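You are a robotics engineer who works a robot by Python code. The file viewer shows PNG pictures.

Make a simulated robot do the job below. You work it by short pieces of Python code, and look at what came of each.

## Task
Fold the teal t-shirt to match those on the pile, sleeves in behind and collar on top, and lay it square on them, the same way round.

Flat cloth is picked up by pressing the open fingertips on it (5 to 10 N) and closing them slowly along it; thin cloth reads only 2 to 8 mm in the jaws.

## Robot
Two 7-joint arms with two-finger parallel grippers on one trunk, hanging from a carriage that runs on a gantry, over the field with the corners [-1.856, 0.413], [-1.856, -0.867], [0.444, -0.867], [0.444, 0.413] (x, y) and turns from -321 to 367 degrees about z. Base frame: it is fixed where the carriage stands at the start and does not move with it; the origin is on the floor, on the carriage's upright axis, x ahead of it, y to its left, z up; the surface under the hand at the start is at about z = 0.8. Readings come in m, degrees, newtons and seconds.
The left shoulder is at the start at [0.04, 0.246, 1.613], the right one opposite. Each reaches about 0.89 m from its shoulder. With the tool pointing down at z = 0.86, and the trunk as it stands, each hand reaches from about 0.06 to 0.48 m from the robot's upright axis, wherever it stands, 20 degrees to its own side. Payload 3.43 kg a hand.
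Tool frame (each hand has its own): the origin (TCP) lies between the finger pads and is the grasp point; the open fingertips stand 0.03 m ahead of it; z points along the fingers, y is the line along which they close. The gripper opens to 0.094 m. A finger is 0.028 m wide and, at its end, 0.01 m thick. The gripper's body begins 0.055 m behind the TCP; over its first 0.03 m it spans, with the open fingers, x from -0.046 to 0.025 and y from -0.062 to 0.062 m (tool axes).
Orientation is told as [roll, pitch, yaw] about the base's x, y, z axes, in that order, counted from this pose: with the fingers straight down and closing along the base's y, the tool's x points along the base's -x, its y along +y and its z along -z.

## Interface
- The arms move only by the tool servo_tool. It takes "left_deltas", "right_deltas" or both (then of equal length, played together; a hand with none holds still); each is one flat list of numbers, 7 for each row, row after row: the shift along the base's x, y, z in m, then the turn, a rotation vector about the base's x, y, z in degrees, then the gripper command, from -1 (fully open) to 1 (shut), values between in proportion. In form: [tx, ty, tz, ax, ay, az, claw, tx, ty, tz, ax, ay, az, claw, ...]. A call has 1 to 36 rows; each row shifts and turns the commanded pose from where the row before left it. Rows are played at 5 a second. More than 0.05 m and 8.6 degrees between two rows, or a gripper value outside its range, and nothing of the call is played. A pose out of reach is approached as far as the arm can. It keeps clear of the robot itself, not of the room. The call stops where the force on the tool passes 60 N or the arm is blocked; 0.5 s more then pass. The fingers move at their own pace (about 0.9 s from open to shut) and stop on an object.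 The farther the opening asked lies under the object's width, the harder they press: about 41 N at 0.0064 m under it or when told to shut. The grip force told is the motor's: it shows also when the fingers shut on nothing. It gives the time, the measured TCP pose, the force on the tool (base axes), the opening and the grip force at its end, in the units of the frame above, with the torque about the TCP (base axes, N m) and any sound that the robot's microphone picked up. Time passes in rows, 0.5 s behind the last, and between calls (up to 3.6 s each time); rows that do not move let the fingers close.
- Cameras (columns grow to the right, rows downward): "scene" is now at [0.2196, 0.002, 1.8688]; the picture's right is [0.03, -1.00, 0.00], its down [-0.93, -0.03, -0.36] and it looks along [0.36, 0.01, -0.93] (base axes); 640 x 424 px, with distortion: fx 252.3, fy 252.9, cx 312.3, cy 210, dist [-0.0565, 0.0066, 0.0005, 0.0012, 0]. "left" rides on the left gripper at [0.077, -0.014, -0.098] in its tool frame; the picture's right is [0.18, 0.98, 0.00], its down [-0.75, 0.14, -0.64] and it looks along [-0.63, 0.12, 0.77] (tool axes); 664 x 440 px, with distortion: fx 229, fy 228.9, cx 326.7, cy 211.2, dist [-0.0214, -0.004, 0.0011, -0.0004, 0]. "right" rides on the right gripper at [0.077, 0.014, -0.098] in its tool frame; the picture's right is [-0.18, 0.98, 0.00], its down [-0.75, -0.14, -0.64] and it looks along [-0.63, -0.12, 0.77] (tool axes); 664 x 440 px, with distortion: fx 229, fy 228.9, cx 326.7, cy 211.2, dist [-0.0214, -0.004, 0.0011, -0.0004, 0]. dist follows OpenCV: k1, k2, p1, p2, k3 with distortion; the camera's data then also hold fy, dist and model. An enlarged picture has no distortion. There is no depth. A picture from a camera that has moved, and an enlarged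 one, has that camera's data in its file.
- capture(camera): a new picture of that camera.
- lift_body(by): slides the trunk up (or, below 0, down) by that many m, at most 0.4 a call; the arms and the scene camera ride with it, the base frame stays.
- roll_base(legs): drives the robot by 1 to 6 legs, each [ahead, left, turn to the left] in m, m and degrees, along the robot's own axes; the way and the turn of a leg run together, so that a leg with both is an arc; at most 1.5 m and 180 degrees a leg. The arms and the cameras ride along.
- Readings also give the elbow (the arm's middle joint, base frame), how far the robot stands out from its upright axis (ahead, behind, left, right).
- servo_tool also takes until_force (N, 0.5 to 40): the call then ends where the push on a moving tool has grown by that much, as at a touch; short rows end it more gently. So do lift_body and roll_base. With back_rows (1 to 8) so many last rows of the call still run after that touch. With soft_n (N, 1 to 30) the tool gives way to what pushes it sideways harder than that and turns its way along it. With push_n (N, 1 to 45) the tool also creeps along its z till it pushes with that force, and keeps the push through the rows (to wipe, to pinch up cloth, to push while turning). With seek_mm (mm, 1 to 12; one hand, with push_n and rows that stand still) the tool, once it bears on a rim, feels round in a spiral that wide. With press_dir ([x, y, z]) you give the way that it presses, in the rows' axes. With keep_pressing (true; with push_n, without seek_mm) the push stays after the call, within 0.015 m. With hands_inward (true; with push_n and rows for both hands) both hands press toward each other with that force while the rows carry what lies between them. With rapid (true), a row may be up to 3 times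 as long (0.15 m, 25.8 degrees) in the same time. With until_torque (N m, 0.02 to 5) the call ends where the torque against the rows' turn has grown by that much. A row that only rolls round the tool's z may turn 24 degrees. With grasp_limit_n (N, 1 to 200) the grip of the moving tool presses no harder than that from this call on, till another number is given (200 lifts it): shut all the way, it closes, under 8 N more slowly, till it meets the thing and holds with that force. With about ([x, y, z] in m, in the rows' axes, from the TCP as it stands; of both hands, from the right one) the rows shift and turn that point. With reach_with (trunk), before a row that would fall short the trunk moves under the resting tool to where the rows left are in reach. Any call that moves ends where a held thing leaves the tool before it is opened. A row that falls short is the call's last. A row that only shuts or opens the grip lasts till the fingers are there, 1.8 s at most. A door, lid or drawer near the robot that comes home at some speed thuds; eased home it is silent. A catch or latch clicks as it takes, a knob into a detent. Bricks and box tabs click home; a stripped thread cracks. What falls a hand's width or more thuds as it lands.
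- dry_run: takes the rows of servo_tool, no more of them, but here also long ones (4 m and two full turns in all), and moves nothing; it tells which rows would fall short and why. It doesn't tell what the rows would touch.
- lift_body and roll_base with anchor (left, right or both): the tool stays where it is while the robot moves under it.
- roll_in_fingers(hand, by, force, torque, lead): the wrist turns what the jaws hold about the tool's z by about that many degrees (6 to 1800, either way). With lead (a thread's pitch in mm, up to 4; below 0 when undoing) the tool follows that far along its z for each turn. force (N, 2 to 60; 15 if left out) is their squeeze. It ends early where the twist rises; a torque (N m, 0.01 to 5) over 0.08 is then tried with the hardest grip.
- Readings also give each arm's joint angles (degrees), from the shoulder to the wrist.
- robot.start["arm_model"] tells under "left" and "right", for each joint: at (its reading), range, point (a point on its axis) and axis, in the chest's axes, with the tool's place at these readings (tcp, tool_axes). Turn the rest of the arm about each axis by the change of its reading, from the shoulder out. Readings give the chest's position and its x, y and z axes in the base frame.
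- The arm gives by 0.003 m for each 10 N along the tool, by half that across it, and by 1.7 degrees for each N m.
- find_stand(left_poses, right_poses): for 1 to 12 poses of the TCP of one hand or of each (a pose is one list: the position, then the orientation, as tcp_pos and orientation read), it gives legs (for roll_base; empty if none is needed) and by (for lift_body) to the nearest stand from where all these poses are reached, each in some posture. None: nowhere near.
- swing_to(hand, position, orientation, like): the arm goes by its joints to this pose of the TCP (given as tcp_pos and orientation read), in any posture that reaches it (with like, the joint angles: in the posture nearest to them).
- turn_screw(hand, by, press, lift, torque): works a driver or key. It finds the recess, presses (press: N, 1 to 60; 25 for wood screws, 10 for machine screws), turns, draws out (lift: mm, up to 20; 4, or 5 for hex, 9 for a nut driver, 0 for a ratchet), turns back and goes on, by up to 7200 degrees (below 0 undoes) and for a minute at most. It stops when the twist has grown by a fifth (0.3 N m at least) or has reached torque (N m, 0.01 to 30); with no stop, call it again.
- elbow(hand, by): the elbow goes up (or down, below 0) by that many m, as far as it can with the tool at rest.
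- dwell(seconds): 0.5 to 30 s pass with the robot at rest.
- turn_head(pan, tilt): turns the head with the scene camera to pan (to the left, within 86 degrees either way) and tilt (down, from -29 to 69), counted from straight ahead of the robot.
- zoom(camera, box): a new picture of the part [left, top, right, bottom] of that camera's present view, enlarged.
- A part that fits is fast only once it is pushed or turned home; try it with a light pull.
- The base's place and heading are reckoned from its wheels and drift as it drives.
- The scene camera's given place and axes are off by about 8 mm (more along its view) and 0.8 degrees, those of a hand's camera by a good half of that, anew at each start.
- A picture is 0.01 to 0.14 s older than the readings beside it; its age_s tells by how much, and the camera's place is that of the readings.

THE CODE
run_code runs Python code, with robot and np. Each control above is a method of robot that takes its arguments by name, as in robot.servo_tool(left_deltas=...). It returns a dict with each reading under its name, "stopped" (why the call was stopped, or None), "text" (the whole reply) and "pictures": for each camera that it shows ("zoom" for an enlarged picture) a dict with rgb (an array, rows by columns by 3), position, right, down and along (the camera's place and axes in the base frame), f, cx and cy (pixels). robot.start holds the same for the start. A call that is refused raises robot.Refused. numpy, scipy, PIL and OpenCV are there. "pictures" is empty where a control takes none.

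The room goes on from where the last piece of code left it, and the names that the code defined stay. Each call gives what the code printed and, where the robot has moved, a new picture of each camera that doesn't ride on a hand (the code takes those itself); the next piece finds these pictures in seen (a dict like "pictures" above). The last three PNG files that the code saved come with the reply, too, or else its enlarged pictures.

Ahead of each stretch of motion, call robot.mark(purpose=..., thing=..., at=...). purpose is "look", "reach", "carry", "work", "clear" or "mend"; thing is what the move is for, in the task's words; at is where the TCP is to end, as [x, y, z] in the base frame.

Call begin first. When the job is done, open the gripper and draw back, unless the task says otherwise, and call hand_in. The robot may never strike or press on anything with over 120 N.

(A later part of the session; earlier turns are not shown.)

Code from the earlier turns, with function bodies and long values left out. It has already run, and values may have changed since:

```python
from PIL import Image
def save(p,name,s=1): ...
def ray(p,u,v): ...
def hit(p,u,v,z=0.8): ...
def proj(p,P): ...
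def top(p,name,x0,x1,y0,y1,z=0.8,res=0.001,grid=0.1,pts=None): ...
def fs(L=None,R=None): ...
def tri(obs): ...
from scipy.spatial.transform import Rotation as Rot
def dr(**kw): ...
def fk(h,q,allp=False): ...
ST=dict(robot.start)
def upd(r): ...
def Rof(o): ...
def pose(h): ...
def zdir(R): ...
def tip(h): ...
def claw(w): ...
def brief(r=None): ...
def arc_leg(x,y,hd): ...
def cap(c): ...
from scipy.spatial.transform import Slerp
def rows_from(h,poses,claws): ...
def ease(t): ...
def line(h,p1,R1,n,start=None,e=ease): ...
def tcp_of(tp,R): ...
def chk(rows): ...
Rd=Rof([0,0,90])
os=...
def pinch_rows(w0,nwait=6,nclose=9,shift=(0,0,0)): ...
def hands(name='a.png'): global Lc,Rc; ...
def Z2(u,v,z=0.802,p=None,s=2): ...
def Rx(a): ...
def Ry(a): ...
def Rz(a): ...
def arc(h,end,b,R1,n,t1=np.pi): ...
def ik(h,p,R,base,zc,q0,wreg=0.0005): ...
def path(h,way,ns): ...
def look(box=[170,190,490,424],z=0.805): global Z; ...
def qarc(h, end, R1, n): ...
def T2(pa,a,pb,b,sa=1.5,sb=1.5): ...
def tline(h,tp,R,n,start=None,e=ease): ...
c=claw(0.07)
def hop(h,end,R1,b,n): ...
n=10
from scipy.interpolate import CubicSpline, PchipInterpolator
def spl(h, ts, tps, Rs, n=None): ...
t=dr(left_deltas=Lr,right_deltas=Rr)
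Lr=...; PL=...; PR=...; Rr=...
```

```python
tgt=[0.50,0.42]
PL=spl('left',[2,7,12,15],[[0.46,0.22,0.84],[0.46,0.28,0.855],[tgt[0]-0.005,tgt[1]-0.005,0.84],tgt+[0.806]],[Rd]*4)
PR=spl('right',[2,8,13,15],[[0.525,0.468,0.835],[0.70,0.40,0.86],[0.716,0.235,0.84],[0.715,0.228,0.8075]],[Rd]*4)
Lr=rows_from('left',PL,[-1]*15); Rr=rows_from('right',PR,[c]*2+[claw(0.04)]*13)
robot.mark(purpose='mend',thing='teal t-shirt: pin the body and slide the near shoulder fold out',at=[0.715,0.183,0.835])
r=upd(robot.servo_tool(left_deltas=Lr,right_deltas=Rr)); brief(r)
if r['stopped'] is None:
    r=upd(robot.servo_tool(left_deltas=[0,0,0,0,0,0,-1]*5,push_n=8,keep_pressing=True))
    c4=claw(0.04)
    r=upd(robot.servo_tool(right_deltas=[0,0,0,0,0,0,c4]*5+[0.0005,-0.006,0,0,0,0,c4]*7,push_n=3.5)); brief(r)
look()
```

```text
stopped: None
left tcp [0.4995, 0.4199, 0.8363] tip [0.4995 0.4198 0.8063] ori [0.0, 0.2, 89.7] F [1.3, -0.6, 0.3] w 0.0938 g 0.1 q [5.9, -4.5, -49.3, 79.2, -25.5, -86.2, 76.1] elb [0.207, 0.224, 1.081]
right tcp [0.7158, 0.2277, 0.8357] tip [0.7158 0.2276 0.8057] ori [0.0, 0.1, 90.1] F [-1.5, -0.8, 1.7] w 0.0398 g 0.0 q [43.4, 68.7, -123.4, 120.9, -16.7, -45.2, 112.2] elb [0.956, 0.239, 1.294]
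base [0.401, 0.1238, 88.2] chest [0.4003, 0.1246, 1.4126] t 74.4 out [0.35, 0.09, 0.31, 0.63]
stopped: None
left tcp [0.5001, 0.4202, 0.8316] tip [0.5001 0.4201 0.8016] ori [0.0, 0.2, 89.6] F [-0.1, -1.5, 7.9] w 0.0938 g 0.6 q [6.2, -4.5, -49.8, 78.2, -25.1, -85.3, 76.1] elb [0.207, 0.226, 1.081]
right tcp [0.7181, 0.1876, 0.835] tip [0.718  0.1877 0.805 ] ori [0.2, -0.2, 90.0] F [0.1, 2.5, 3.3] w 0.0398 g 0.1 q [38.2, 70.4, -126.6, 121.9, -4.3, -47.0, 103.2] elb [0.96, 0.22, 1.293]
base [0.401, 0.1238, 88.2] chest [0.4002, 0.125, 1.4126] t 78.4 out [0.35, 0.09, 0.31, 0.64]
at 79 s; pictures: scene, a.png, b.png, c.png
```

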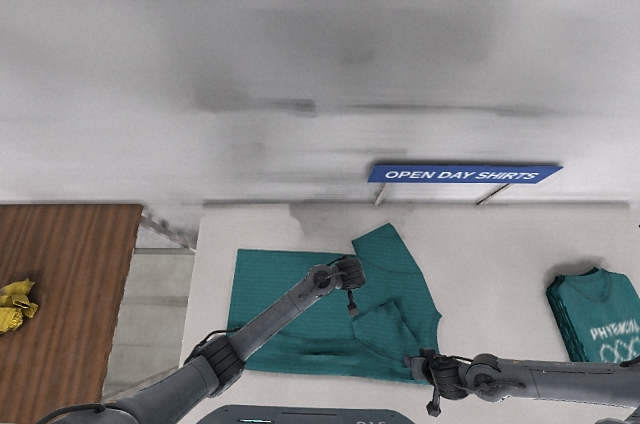

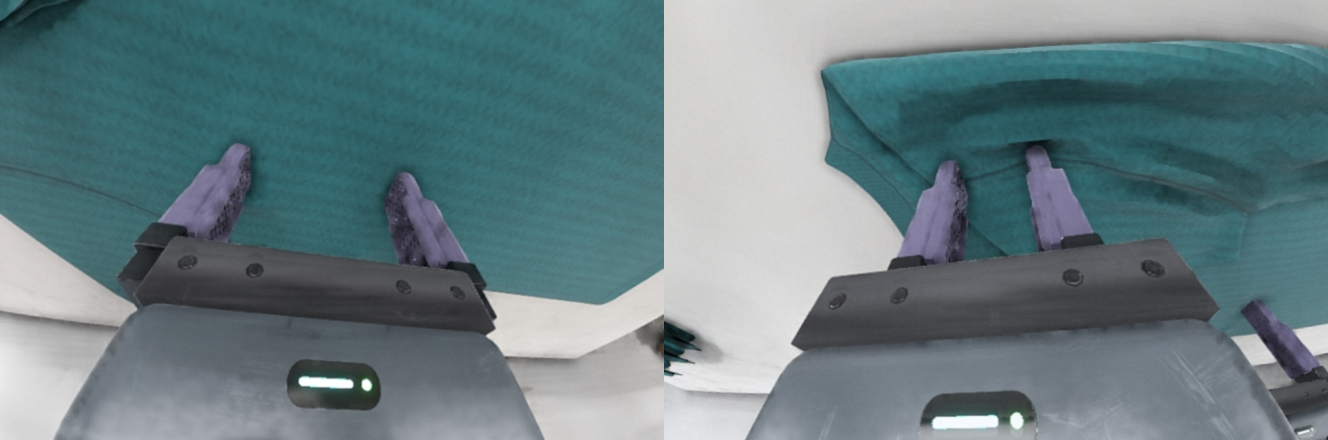

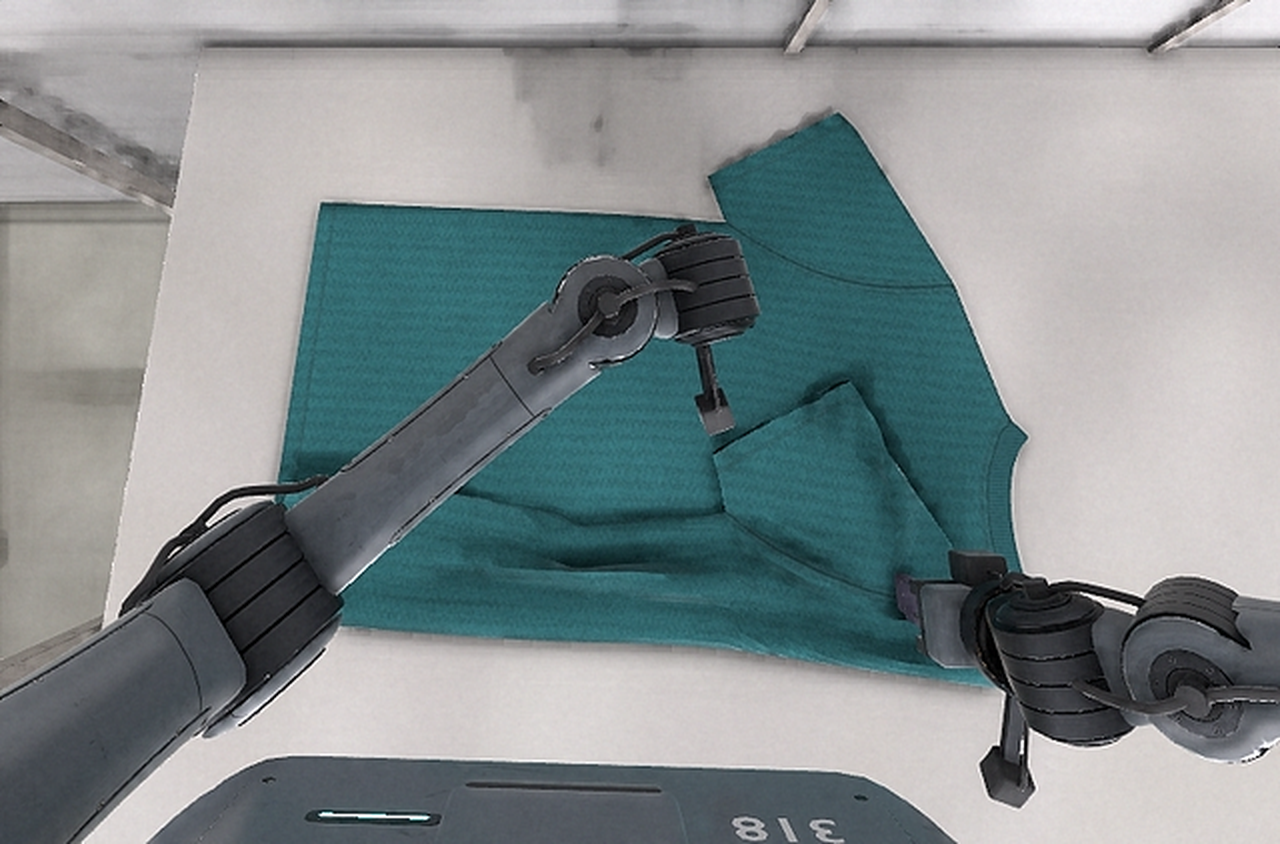

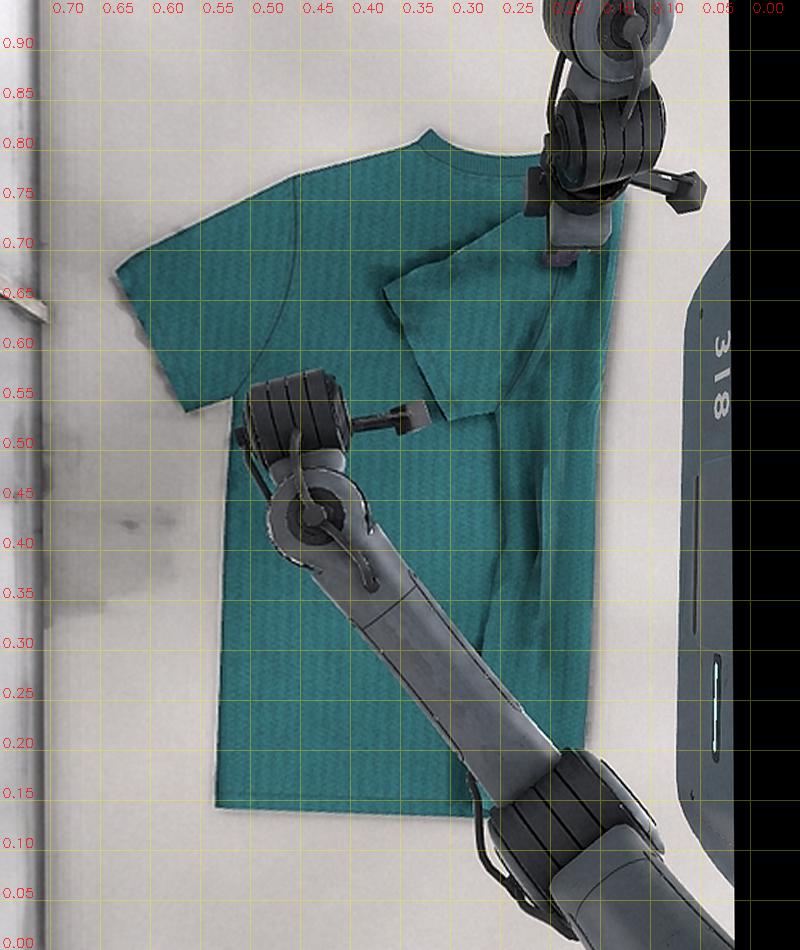

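```python
for yc in [0.124,0.03]:
  for h,pts in(('left',[(0.165,0.495,0.802,0),(0.165,0.43,0.855,15),(0.16,0.385,0.83,60)]),('right',[(0.668,0.59,0.802,0),(0.66,0.40,0.96,15),(0.64,0.22,0.835,60)])):
    for yaw in [-4,176]:
        q=np.array([-10,10,0,100,0,-85,0.]); s=''
        for x,y,z,tl in pts:
            R=Rx(tl)*Rz(yaw); q,e,a,P=ik(h,tcp_of([x,y,z],R),R,[0.401,yc,88.2],1.413,q); s+=f' {q.round().astype(int).tolist()} {e:.3f} {a:.0f} |'
        print(yc,h,yaw,s)
```

```text
0.124 left -4  [-8, 2, 7, 94, -49, -86, -50] 0.000 0 | [-28, 24, -7, 120, -37, -70, -36] 0.000 0 | [-36, 36, -46, 102, 50, -4, -67] 0.000 0 |
0.124 left 176  [-9, -1, -6, 96, 37, -86, 56] 0.000 0 | [-33, 0, -2, 121, 5, -73, 84] 0.000 0 | [-38, 34, -43, 103, 48, -3, 112] 0.000 0 |
0.124 right -4  [9, -3, -1, 76, 29, -84, 65] 0.000 0 | [-29, 20, -19, 138, 51, -90, 68] 0.000 0 | [-46, 37, -57, 97, 64, 10, 124] 0.000 0 |
0.124 right 176  [12, 7, 1, 72, -49, -82, -42] 0.000 0 | [-35, 1, -2, 139, 11, -89, -96] 0.000 0 | [-47, 37, -56, 98, 64, 11, -56] 0.000 0 |
0.03 left -4  [9, 6, 3, 76, -50, -83, -46] 0.000 0 | [-12, 14, -1, 107, -47, -75, -38] 0.000 0 | [-34, 24, -26, 101, 29, -7, -74] 0.000 0 |
0.03 left 176  [6, -3, -2, 79, 30, -85, 61] 0.000 0 | [-16, -1, -1, 110, 10, -78, 78] 0.000 0 | [-35, 21, -22, 102, 26, -6, 103] 0.000 0 |
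0.03 right -4  [28, -3, 2, 51, 17, -78, 75] 0.000 0 | [-16, 8, -9, 126, 27, -95, 77] 0.000 0 | [-39, 38, -53, 103, 56, 1, 121] 0.000 0 |
0.03 right 176  [32, 8, -8, 45, -38, -72, -48] 0.000 0 | [-17, 0, 0, 127, 3, -95, -91] 0.000 0 | [-39, 38, -53, 103, 56, 1, -59] 0.000 0 |
at 79 s; pictures: none, as the robot has not moved
```

```python
Rf=Rz(-4)
PL=spl('left',[2,13,16],[[0.495,0.422,0.835],[0.185,0.502,0.86],[0.172,0.505,0.842]],[Rz(88),Rz(3),Rf])
PR=spl('right',[2,13,16],[[0.718,0.195,0.84],[0.675,0.575,0.865],[0.672,0.596,0.842]],[Rz(88),Rz(3),Rf])
c3=claw(0.034)
Lr=rows_from('left',PL,[-1]*2+[c3]*14); Rr=rows_from('right',PR,[c4]*2+[c3]*14)
t=dr(left_deltas=Lr,right_deltas=Rr);print(chk(Lr),chk(Rr),t)
```

```text
(16, np.float64(0.0409), np.float64(7.73)) (16, np.float64(0.0481), np.float64(7.73)) right hand would fall short: row 9, 10, 11, 12, 13 (row 9: joint 5, 7 at its end (1 is at the shoulder); short by 0.022 m and 4.0 degrees; another posture of the arm reaches the last pose; with reach_with the robot looks for a place from which the rows are in reach)
at 79 s; pictures: scene
```

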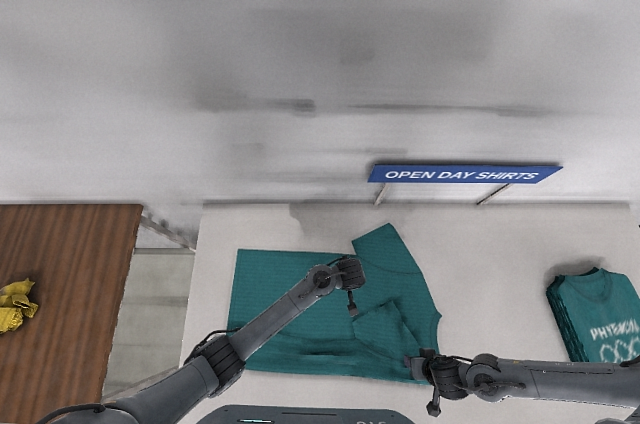

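```python
Rg=Rz(176)
PR=spl('right',[2,13,16],[[0.718,0.195,0.84],[0.675,0.575,0.865],[0.672,0.596,0.842]],[Rz(92),Rz(170),Rg])
Rr=rows_from('right',PR,[c4]*2+[c3]*14)
print(chk(Lr),chk(Rr),dr(left_deltas=Lr,right_deltas=Rr))
def foldpath(p0,p1,b,Ra,tilt,n,axis='x'):
    out=[]; p0=np.array(p0,float); p1=np.array(p1,float)
    for i in range(1,n+1):
        s=ease(i/n); t=s*np.pi; u=0.8*(0.5-0.5*np.cos(t))+0.2*s
        p=p0+(p1-p0)*u+[0,0,b*np.sin(t)]; k=np.clip((s-0.25)/0.75,0,1)
        Q=Rot.from_euler(axis,tilt*k,degrees=True)*Ra; out.append((tcp_of(p,Q),Q))
    return out
FL=foldpath([0.17,0.492,0.802],[0.16,0.385,0.83],0.035,Rf,58,18); FR=foldpath([0.668,0.585,0.802],[0.64,0.22,0.836],0.14,Rg,58,18)
print(dr(left_deltas=rows_from('left',PL+FL,[1]*34),right_deltas=rows_from('right',PR+FR,[1]*34)))
```

```text
(16, np.float64(0.0409), np.float64(7.73)) (16, np.float64(0.0481), np.float64(7.09)) every row is in reach
every row is in reach
at 79 s; pictures: scene
```

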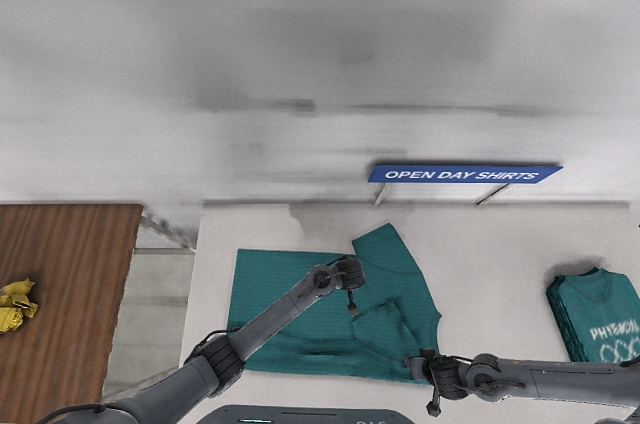

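```python
robot.mark(purpose='reach',thing='teal t-shirt: far hem corner and sleeve',at=[0.672,0.596,0.835])
r=upd(robot.servo_tool(left_deltas=Lr,right_deltas=Rr)); brief(r)
look()
def two(tl,tr,name='a.png',z=0.803,res=0.0004,half=0.12):
    ims=[]
    for p,c_ in((Lc,tl),(Rc,tr)):
        top(p,'_t.png',c_[0]-half,c_[0]+half,c_[1]-half,c_[1]+half,z=z,res=res,grid=0.02); ims.append(np.array(Image.open('_t.png'))[:int(2*half/res)-1,:int(2*half/res)-1])
    os.remove('_t.png'); Image.fromarray(np.hstack(ims)).save(name)
two((0.16,0.5),(0.68,0.6))
```

```text
stopped: None
left tcp [0.1717, 0.5044, 0.8698] tip [0.1717 0.5044 0.8398] ori [0.0, 0.0, -3.7] F [-0.5, -0.2, 1.8] w 0.0338 g 0.2 q [-3.6, -5.7, 15.5, 97.1, -64.9, -95.0, -43.4] elb [0.181, 0.179, 1.074]
right tcp [0.6726, 0.5947, 0.8699] tip [0.6728 0.5947 0.8399] ori [-0.1, 0.4, 176.0] F [-2.5, -1.4, 0.0] w 0.0338 g 0.0 q [69.9, 35.7, -110.6, 77.8, -55.2, -9.7, 44.8] elb [0.828, 0.424, 1.302]
base [0.4011, 0.1238, 88.2] chest [0.4003, 0.1247, 1.4129] t 82.4 out [0.54, 0.09, 0.35, 0.5]
at 82 s; pictures: scene, b.png, c.png, a.png
```

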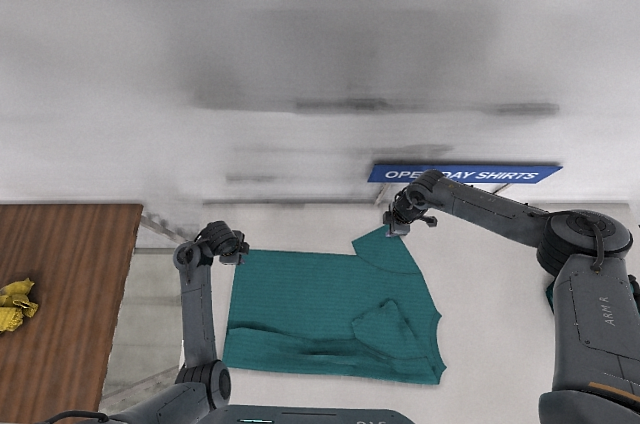

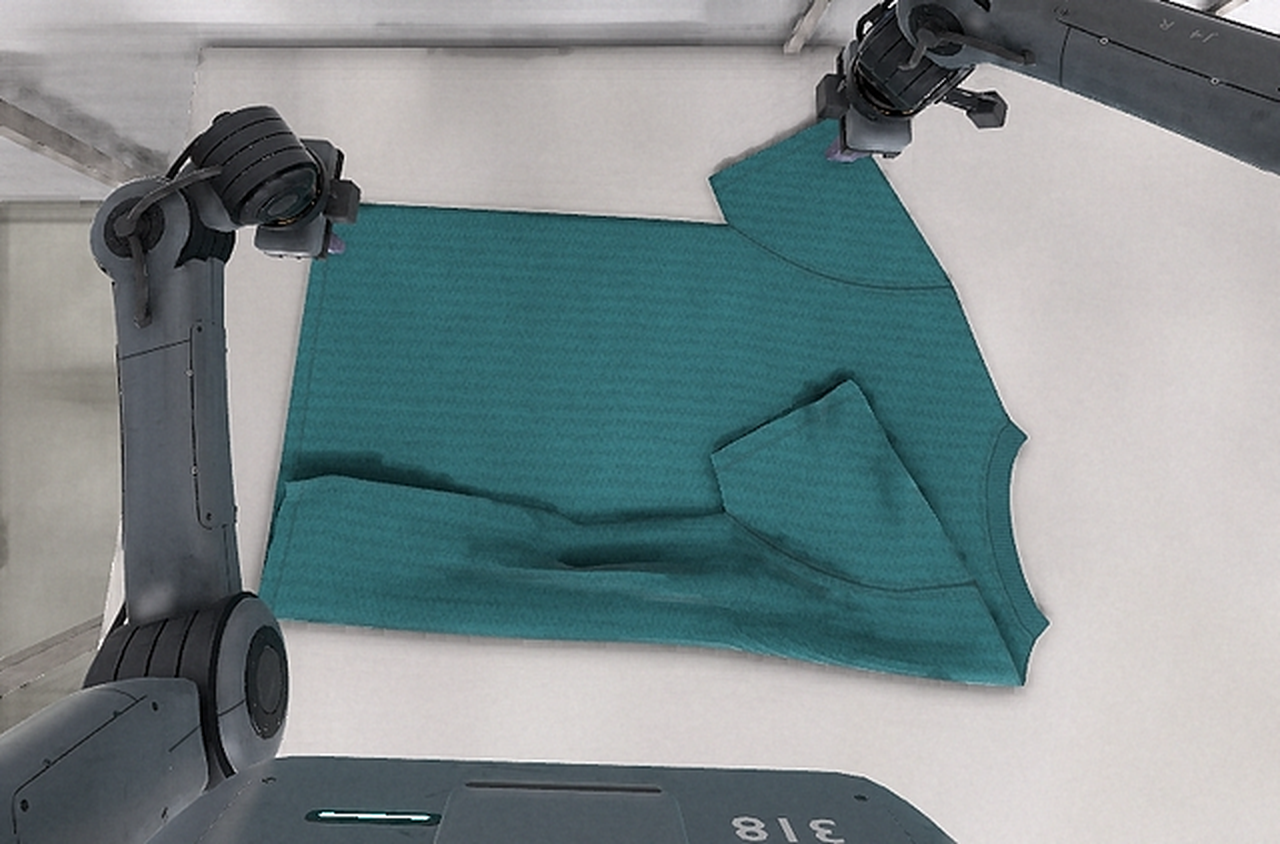

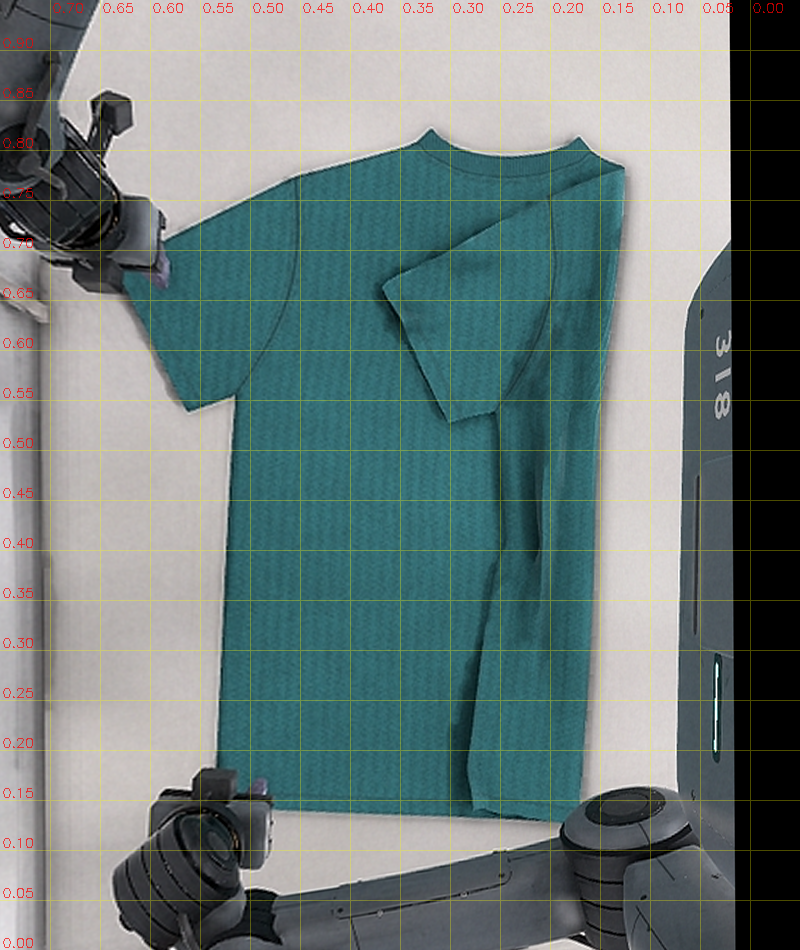

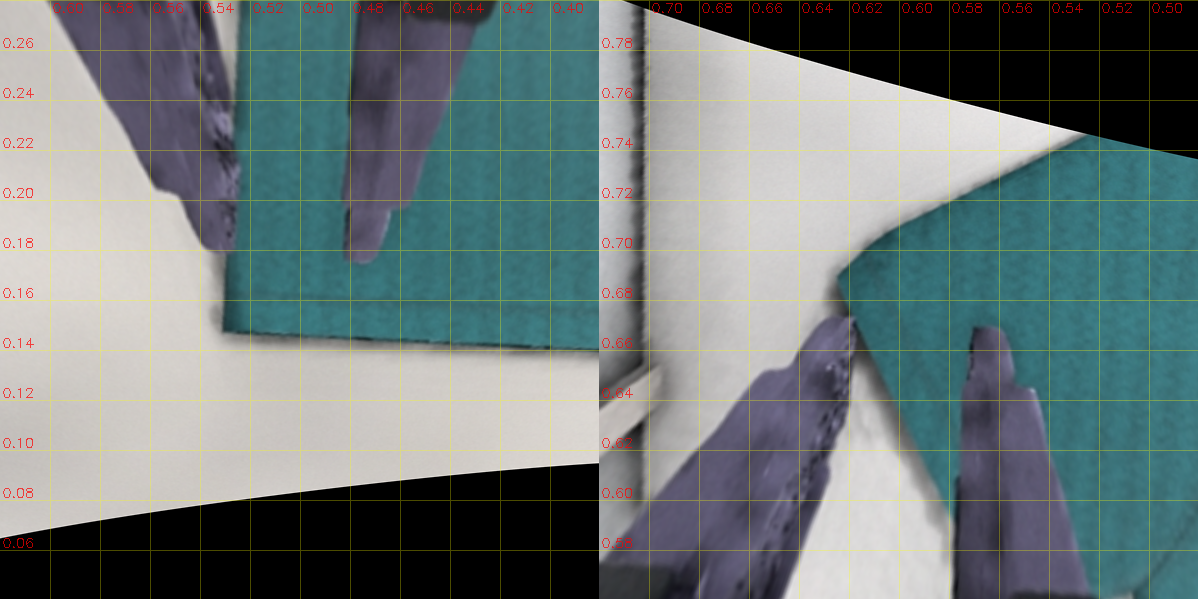

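```python
n=3
Lr=rows_from('left',tline('left',[0.164,0.503,0.808],Rf,n),[c3]*n); Rr=rows_from('right',tline('right',[0.676,0.595,0.808],Rg,n),[c3]*n)
r=upd(robot.servo_tool(left_deltas=Lr,right_deltas=Rr)); print(r['stopped'])
if r['stopped'] is None:
    robot.mark(purpose='work',thing='teal t-shirt: pinch far hem corner and sleeve',at=[0.675,0.58,0.832])
    r=upd(robot.servo_tool(left_deltas=pinch_rows(0.034,5,8,(-0.001,-0.014,0)),right_deltas=pinch_rows(0.034,5,8,(-0.001,-0.014,0)),push_n=7)); brief(r)
look()
def hz(name='a.png',box=[230,90,430,222]):
    a=robot.zoom(camera='left',box=box)['pictures']['zoom']; b=robot.zoom(camera='right',box=box)['pictures']['zoom']
    Image.fromarray(np.vstack([np.hstack([cap('left')['rgb'],cap('right')['rgb']]),np.hstack([a['rgb'],b['rgb']])])).save(name); return a,b
_=hz()
```

```text
None
stopped: None
left tcp [0.1639, 0.4914, 0.8328] tip [0.1638 0.4917 0.8028] ori [0.5, 0.2, -4.3] F [0.2, 1.9, 7.2] w 0.0047 g 41.0 q [-6.4, 4.7, 6.1, 93.4, -60.4, -84.0, -38.0] elb [0.124, 0.165, 1.074]
right tcp [0.6752, 0.5825, 0.8328] tip [0.6751 0.5827 0.8028] ori [-0.4, -0.3, 176.0] F [0.3, 0.6, 5.7] w 0.0032 g 41.0 q [65.4, 35.1, -111.0, 74.5, -50.4, -10.5, 42.1] elb [0.825, 0.416, 1.28]
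base [0.4011, 0.1238, 88.2] chest [0.4003, 0.1253, 1.4129] t 87.0 out [0.53, 0.09, 0.36, 0.5]
at 87 s; pictures: scene, b.png, c.png, a.png
```

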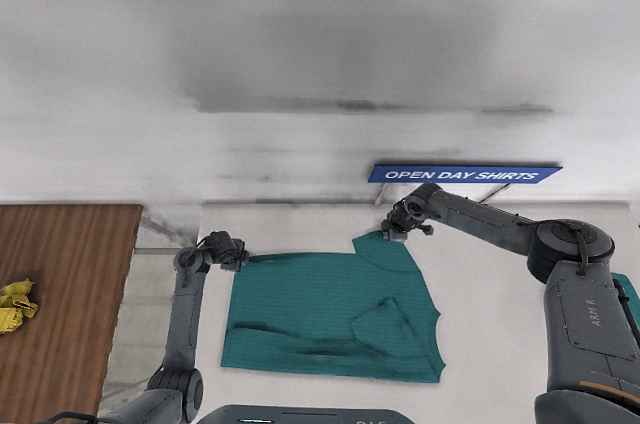

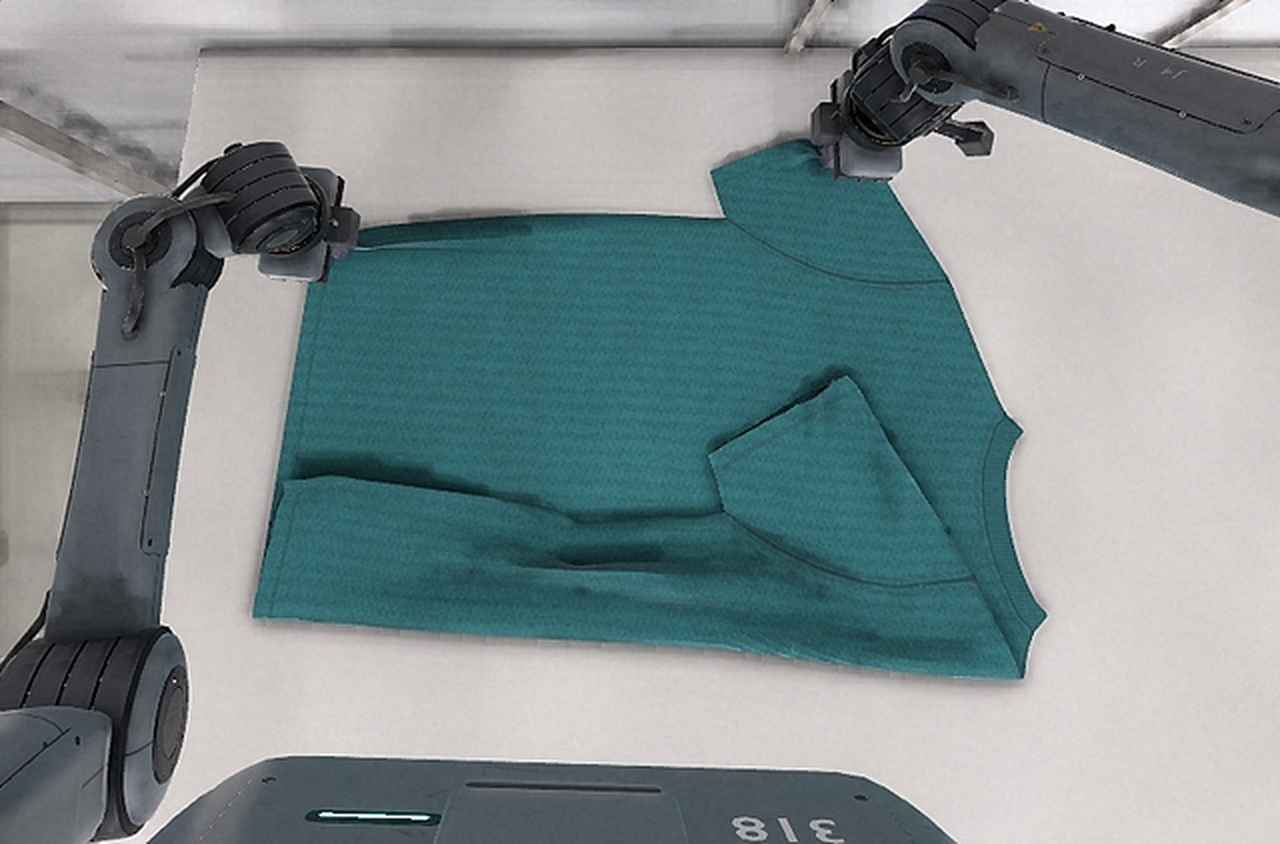

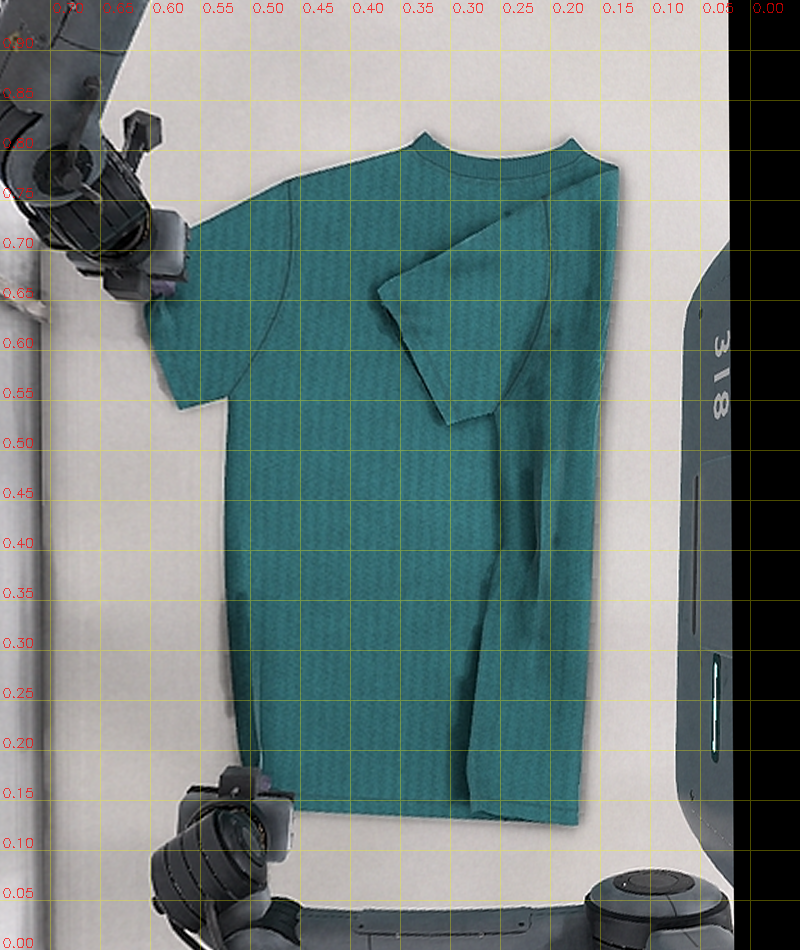

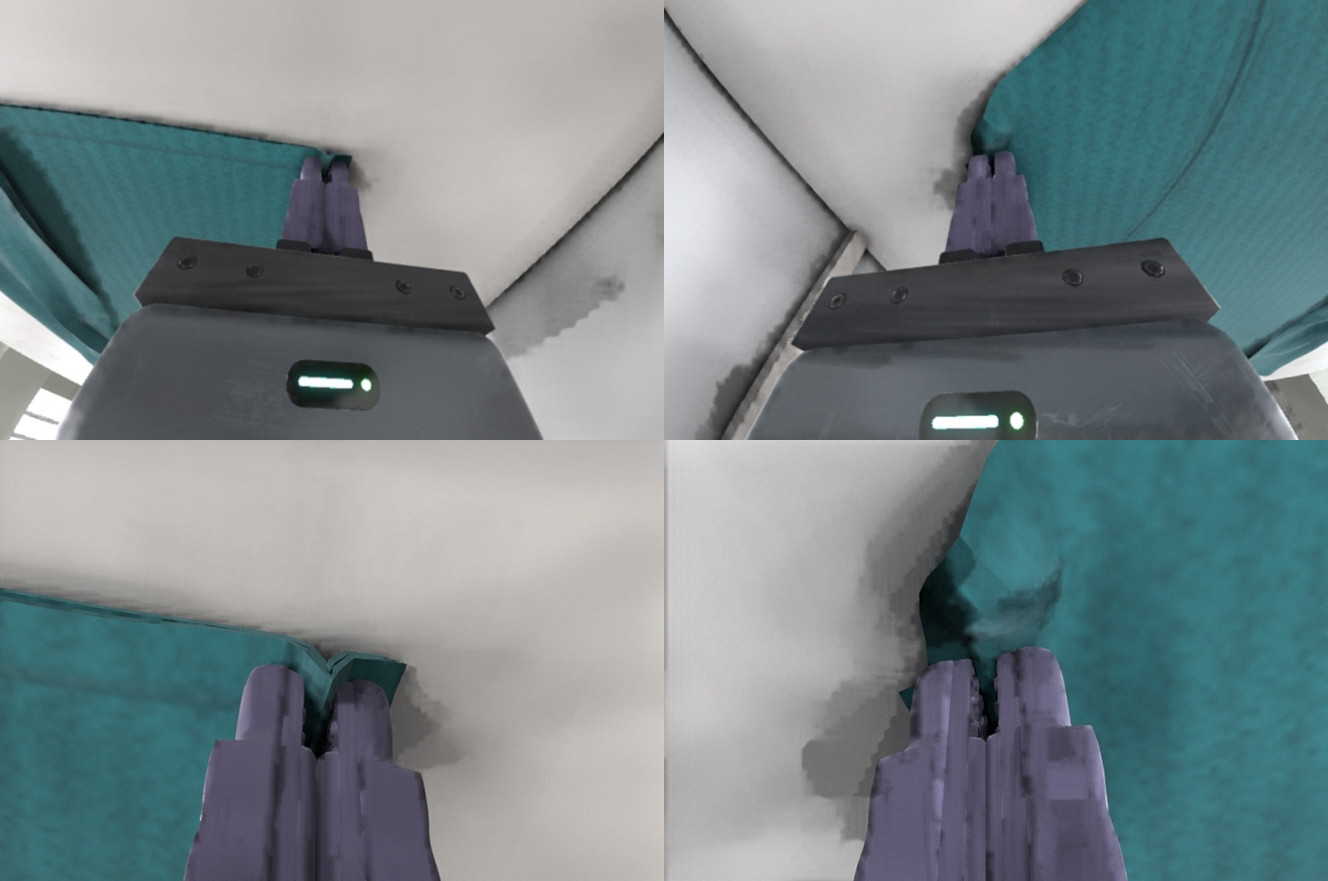

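```python
n=20
FL=foldpath(tip('left'),[0.160,0.398,0.836],0.034,Rf,55,n); FR=foldpath(tip('right'),[0.660,0.265,0.848],0.128,Rg,55,n)
Lr=rows_from('left',FL,[1]*n); Rr=rows_from('right',FR,[1]*n)
t=dr(left_deltas=Lr,right_deltas=Rr);print(chk(Lr),chk(Rr),t)
if 'every row' in t:
    robot.mark(purpose='work',thing='teal t-shirt: fold the far side and sleeve in',at=[0.66,0.24,0.865])
    r=upd(robot.servo_tool(left_deltas=Lr,right_deltas=Rr)); brief(r); look()
```

```text
(20, np.float64(0.0115), np.float64(4.7)) (20, np.float64(0.0325), np.float64(4.7)) every row is in reach
stopped: None
left tcp [0.1588, 0.3703, 0.851] tip [0.1589 0.3947 0.8336] ori [54.5, 2.9, -2.3] F [-0.1, -0.7, 1.2] w 0.0043 g 41.0 q [-33.1, 39.8, -48.2, 107.0, 49.3, -13.8, -65.8] elb [-0.047, 0.043, 1.171]
right tcp [0.6596, 0.2373, 0.8616] tip [0.6596 0.2618 0.8443] ori [-54.8, -3.3, 177.6] F [0.3, -1.6, -1.0] w 0.0031 g 40.7 q [-16.4, 49.4, -94.5, 103.5, 82.1, -13.4, -49.3] elb [0.882, 0.081, 1.18]
base [0.401, 0.1238, 88.2] chest [0.4001, 0.1246, 1.4133] t 92.0 out [0.27, 0.17, 0.53, 0.56]
at 93 s; pictures: scene, a.png, b.png, c.png
```

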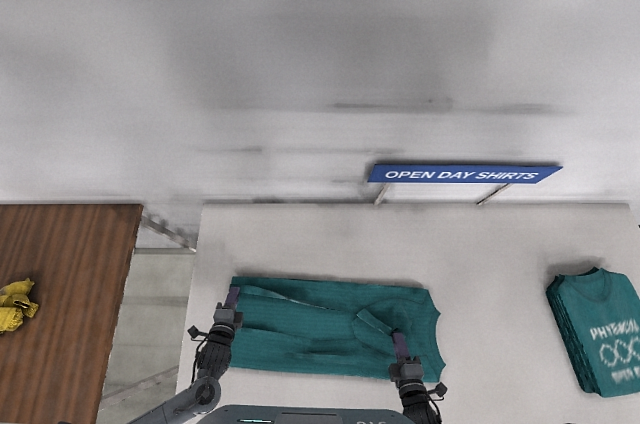

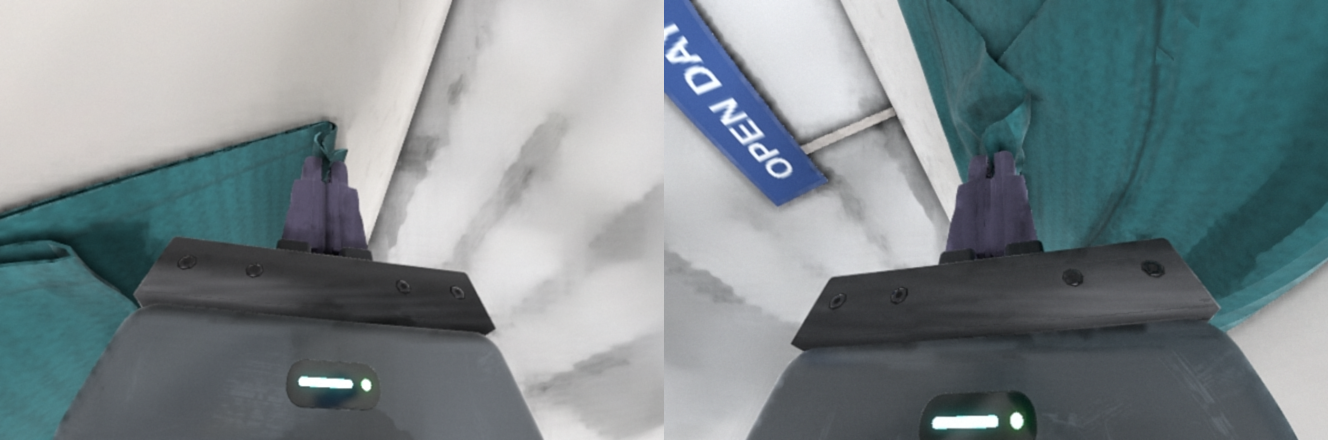

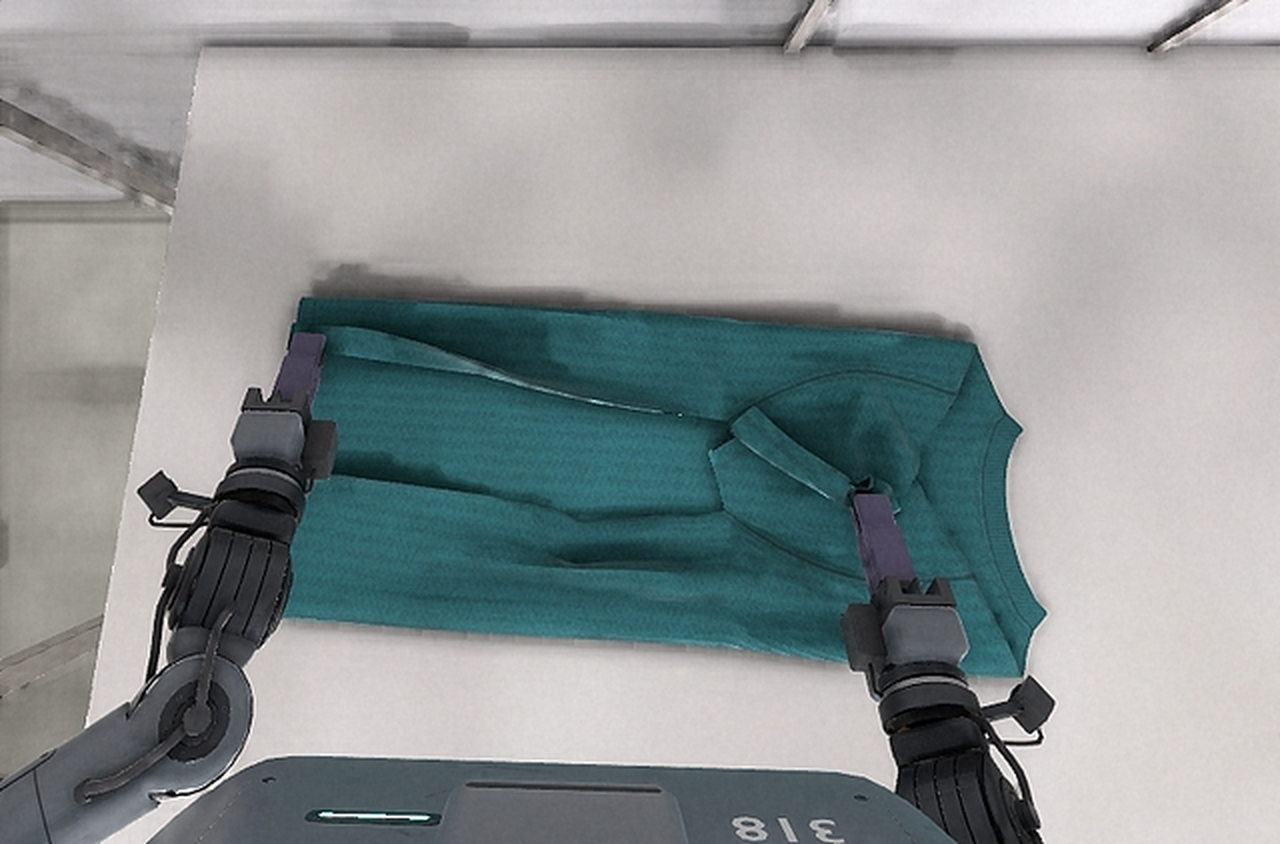

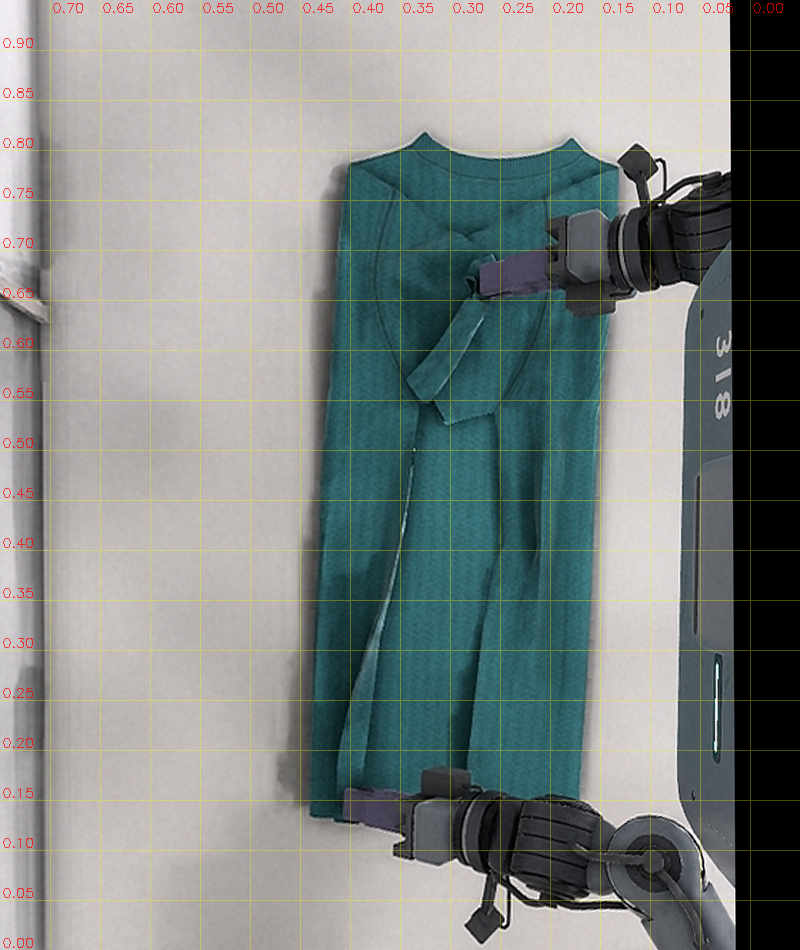

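```python
RL=Rx(55)*Rf; RR=Rx(55)*Rg
PL=spl('left',[3,6,8,11],[[0.159,0.380,0.830],[0.159,0.376,0.830],[0.159,0.352,0.846],[0.165,0.335,0.89]],[RL,RL,Rx(50)*Rf,Rx(30)*Rf])
PR=spl('right',[3,6,8,11],[[0.656,0.240,0.838],[0.656,0.234,0.838],[0.656,0.210,0.856],[0.65,0.20,0.90]],[RR,RR,Rx(48)*Rg,Rx(28)*Rg])
cl=[1,1,1]+[claw(0.015),claw(0.024),claw(0.024)]+[claw(0.024)]*2+[claw(0.04)]*3
Lr=rows_from('left',PL,cl); Rr=rows_from('right',PR,cl)
t=dr(left_deltas=Lr,right_deltas=Rr);print(chk(Lr),chk(Rr),t)
if 'every row' in t:
    robot.mark(purpose='clear',thing='teal t-shirt: far side folded',at=[0.65,0.186,0.926])
    r=upd(robot.servo_tool(left_deltas=Lr,right_deltas=Rr)); brief(r); look()
```

```text
(11, np.float64(0.0196), np.float64(6.67)) (11, np.float64(0.0191), np.float64(6.67)) every row is in reach
stopped: None
left tcp [0.1657, 0.3193, 0.9156] tip [0.1657 0.3343 0.8896] ori [30.0, 1.9, -3.4] F [-0.6, -1.1, 0.4] w 0.0403 g 0.1 q [-39.6, 49.8, -45.2, 131.9, 45.7, -47.6, -70.6] elb [-0.093, 0.044, 1.217]
right tcp [0.6509, 0.186, 0.9266] tip [0.6508 0.2001 0.9001] ori [-27.9, -2.0, 176.5] F [-0.7, -2.3, -0.7] w 0.04 g 0.1 q [-36.6, 60.6, -75.3, 133.3, 69.0, -33.7, -65.0] elb [0.925, 0.042, 1.253]
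base [0.401, 0.1238, 88.2] chest [0.4002, 0.1244, 1.4129] t 95.3 out [0.26, 0.16, 0.57, 0.6]
at 95 s; pictures: scene, a.png, b.png, c.png
```

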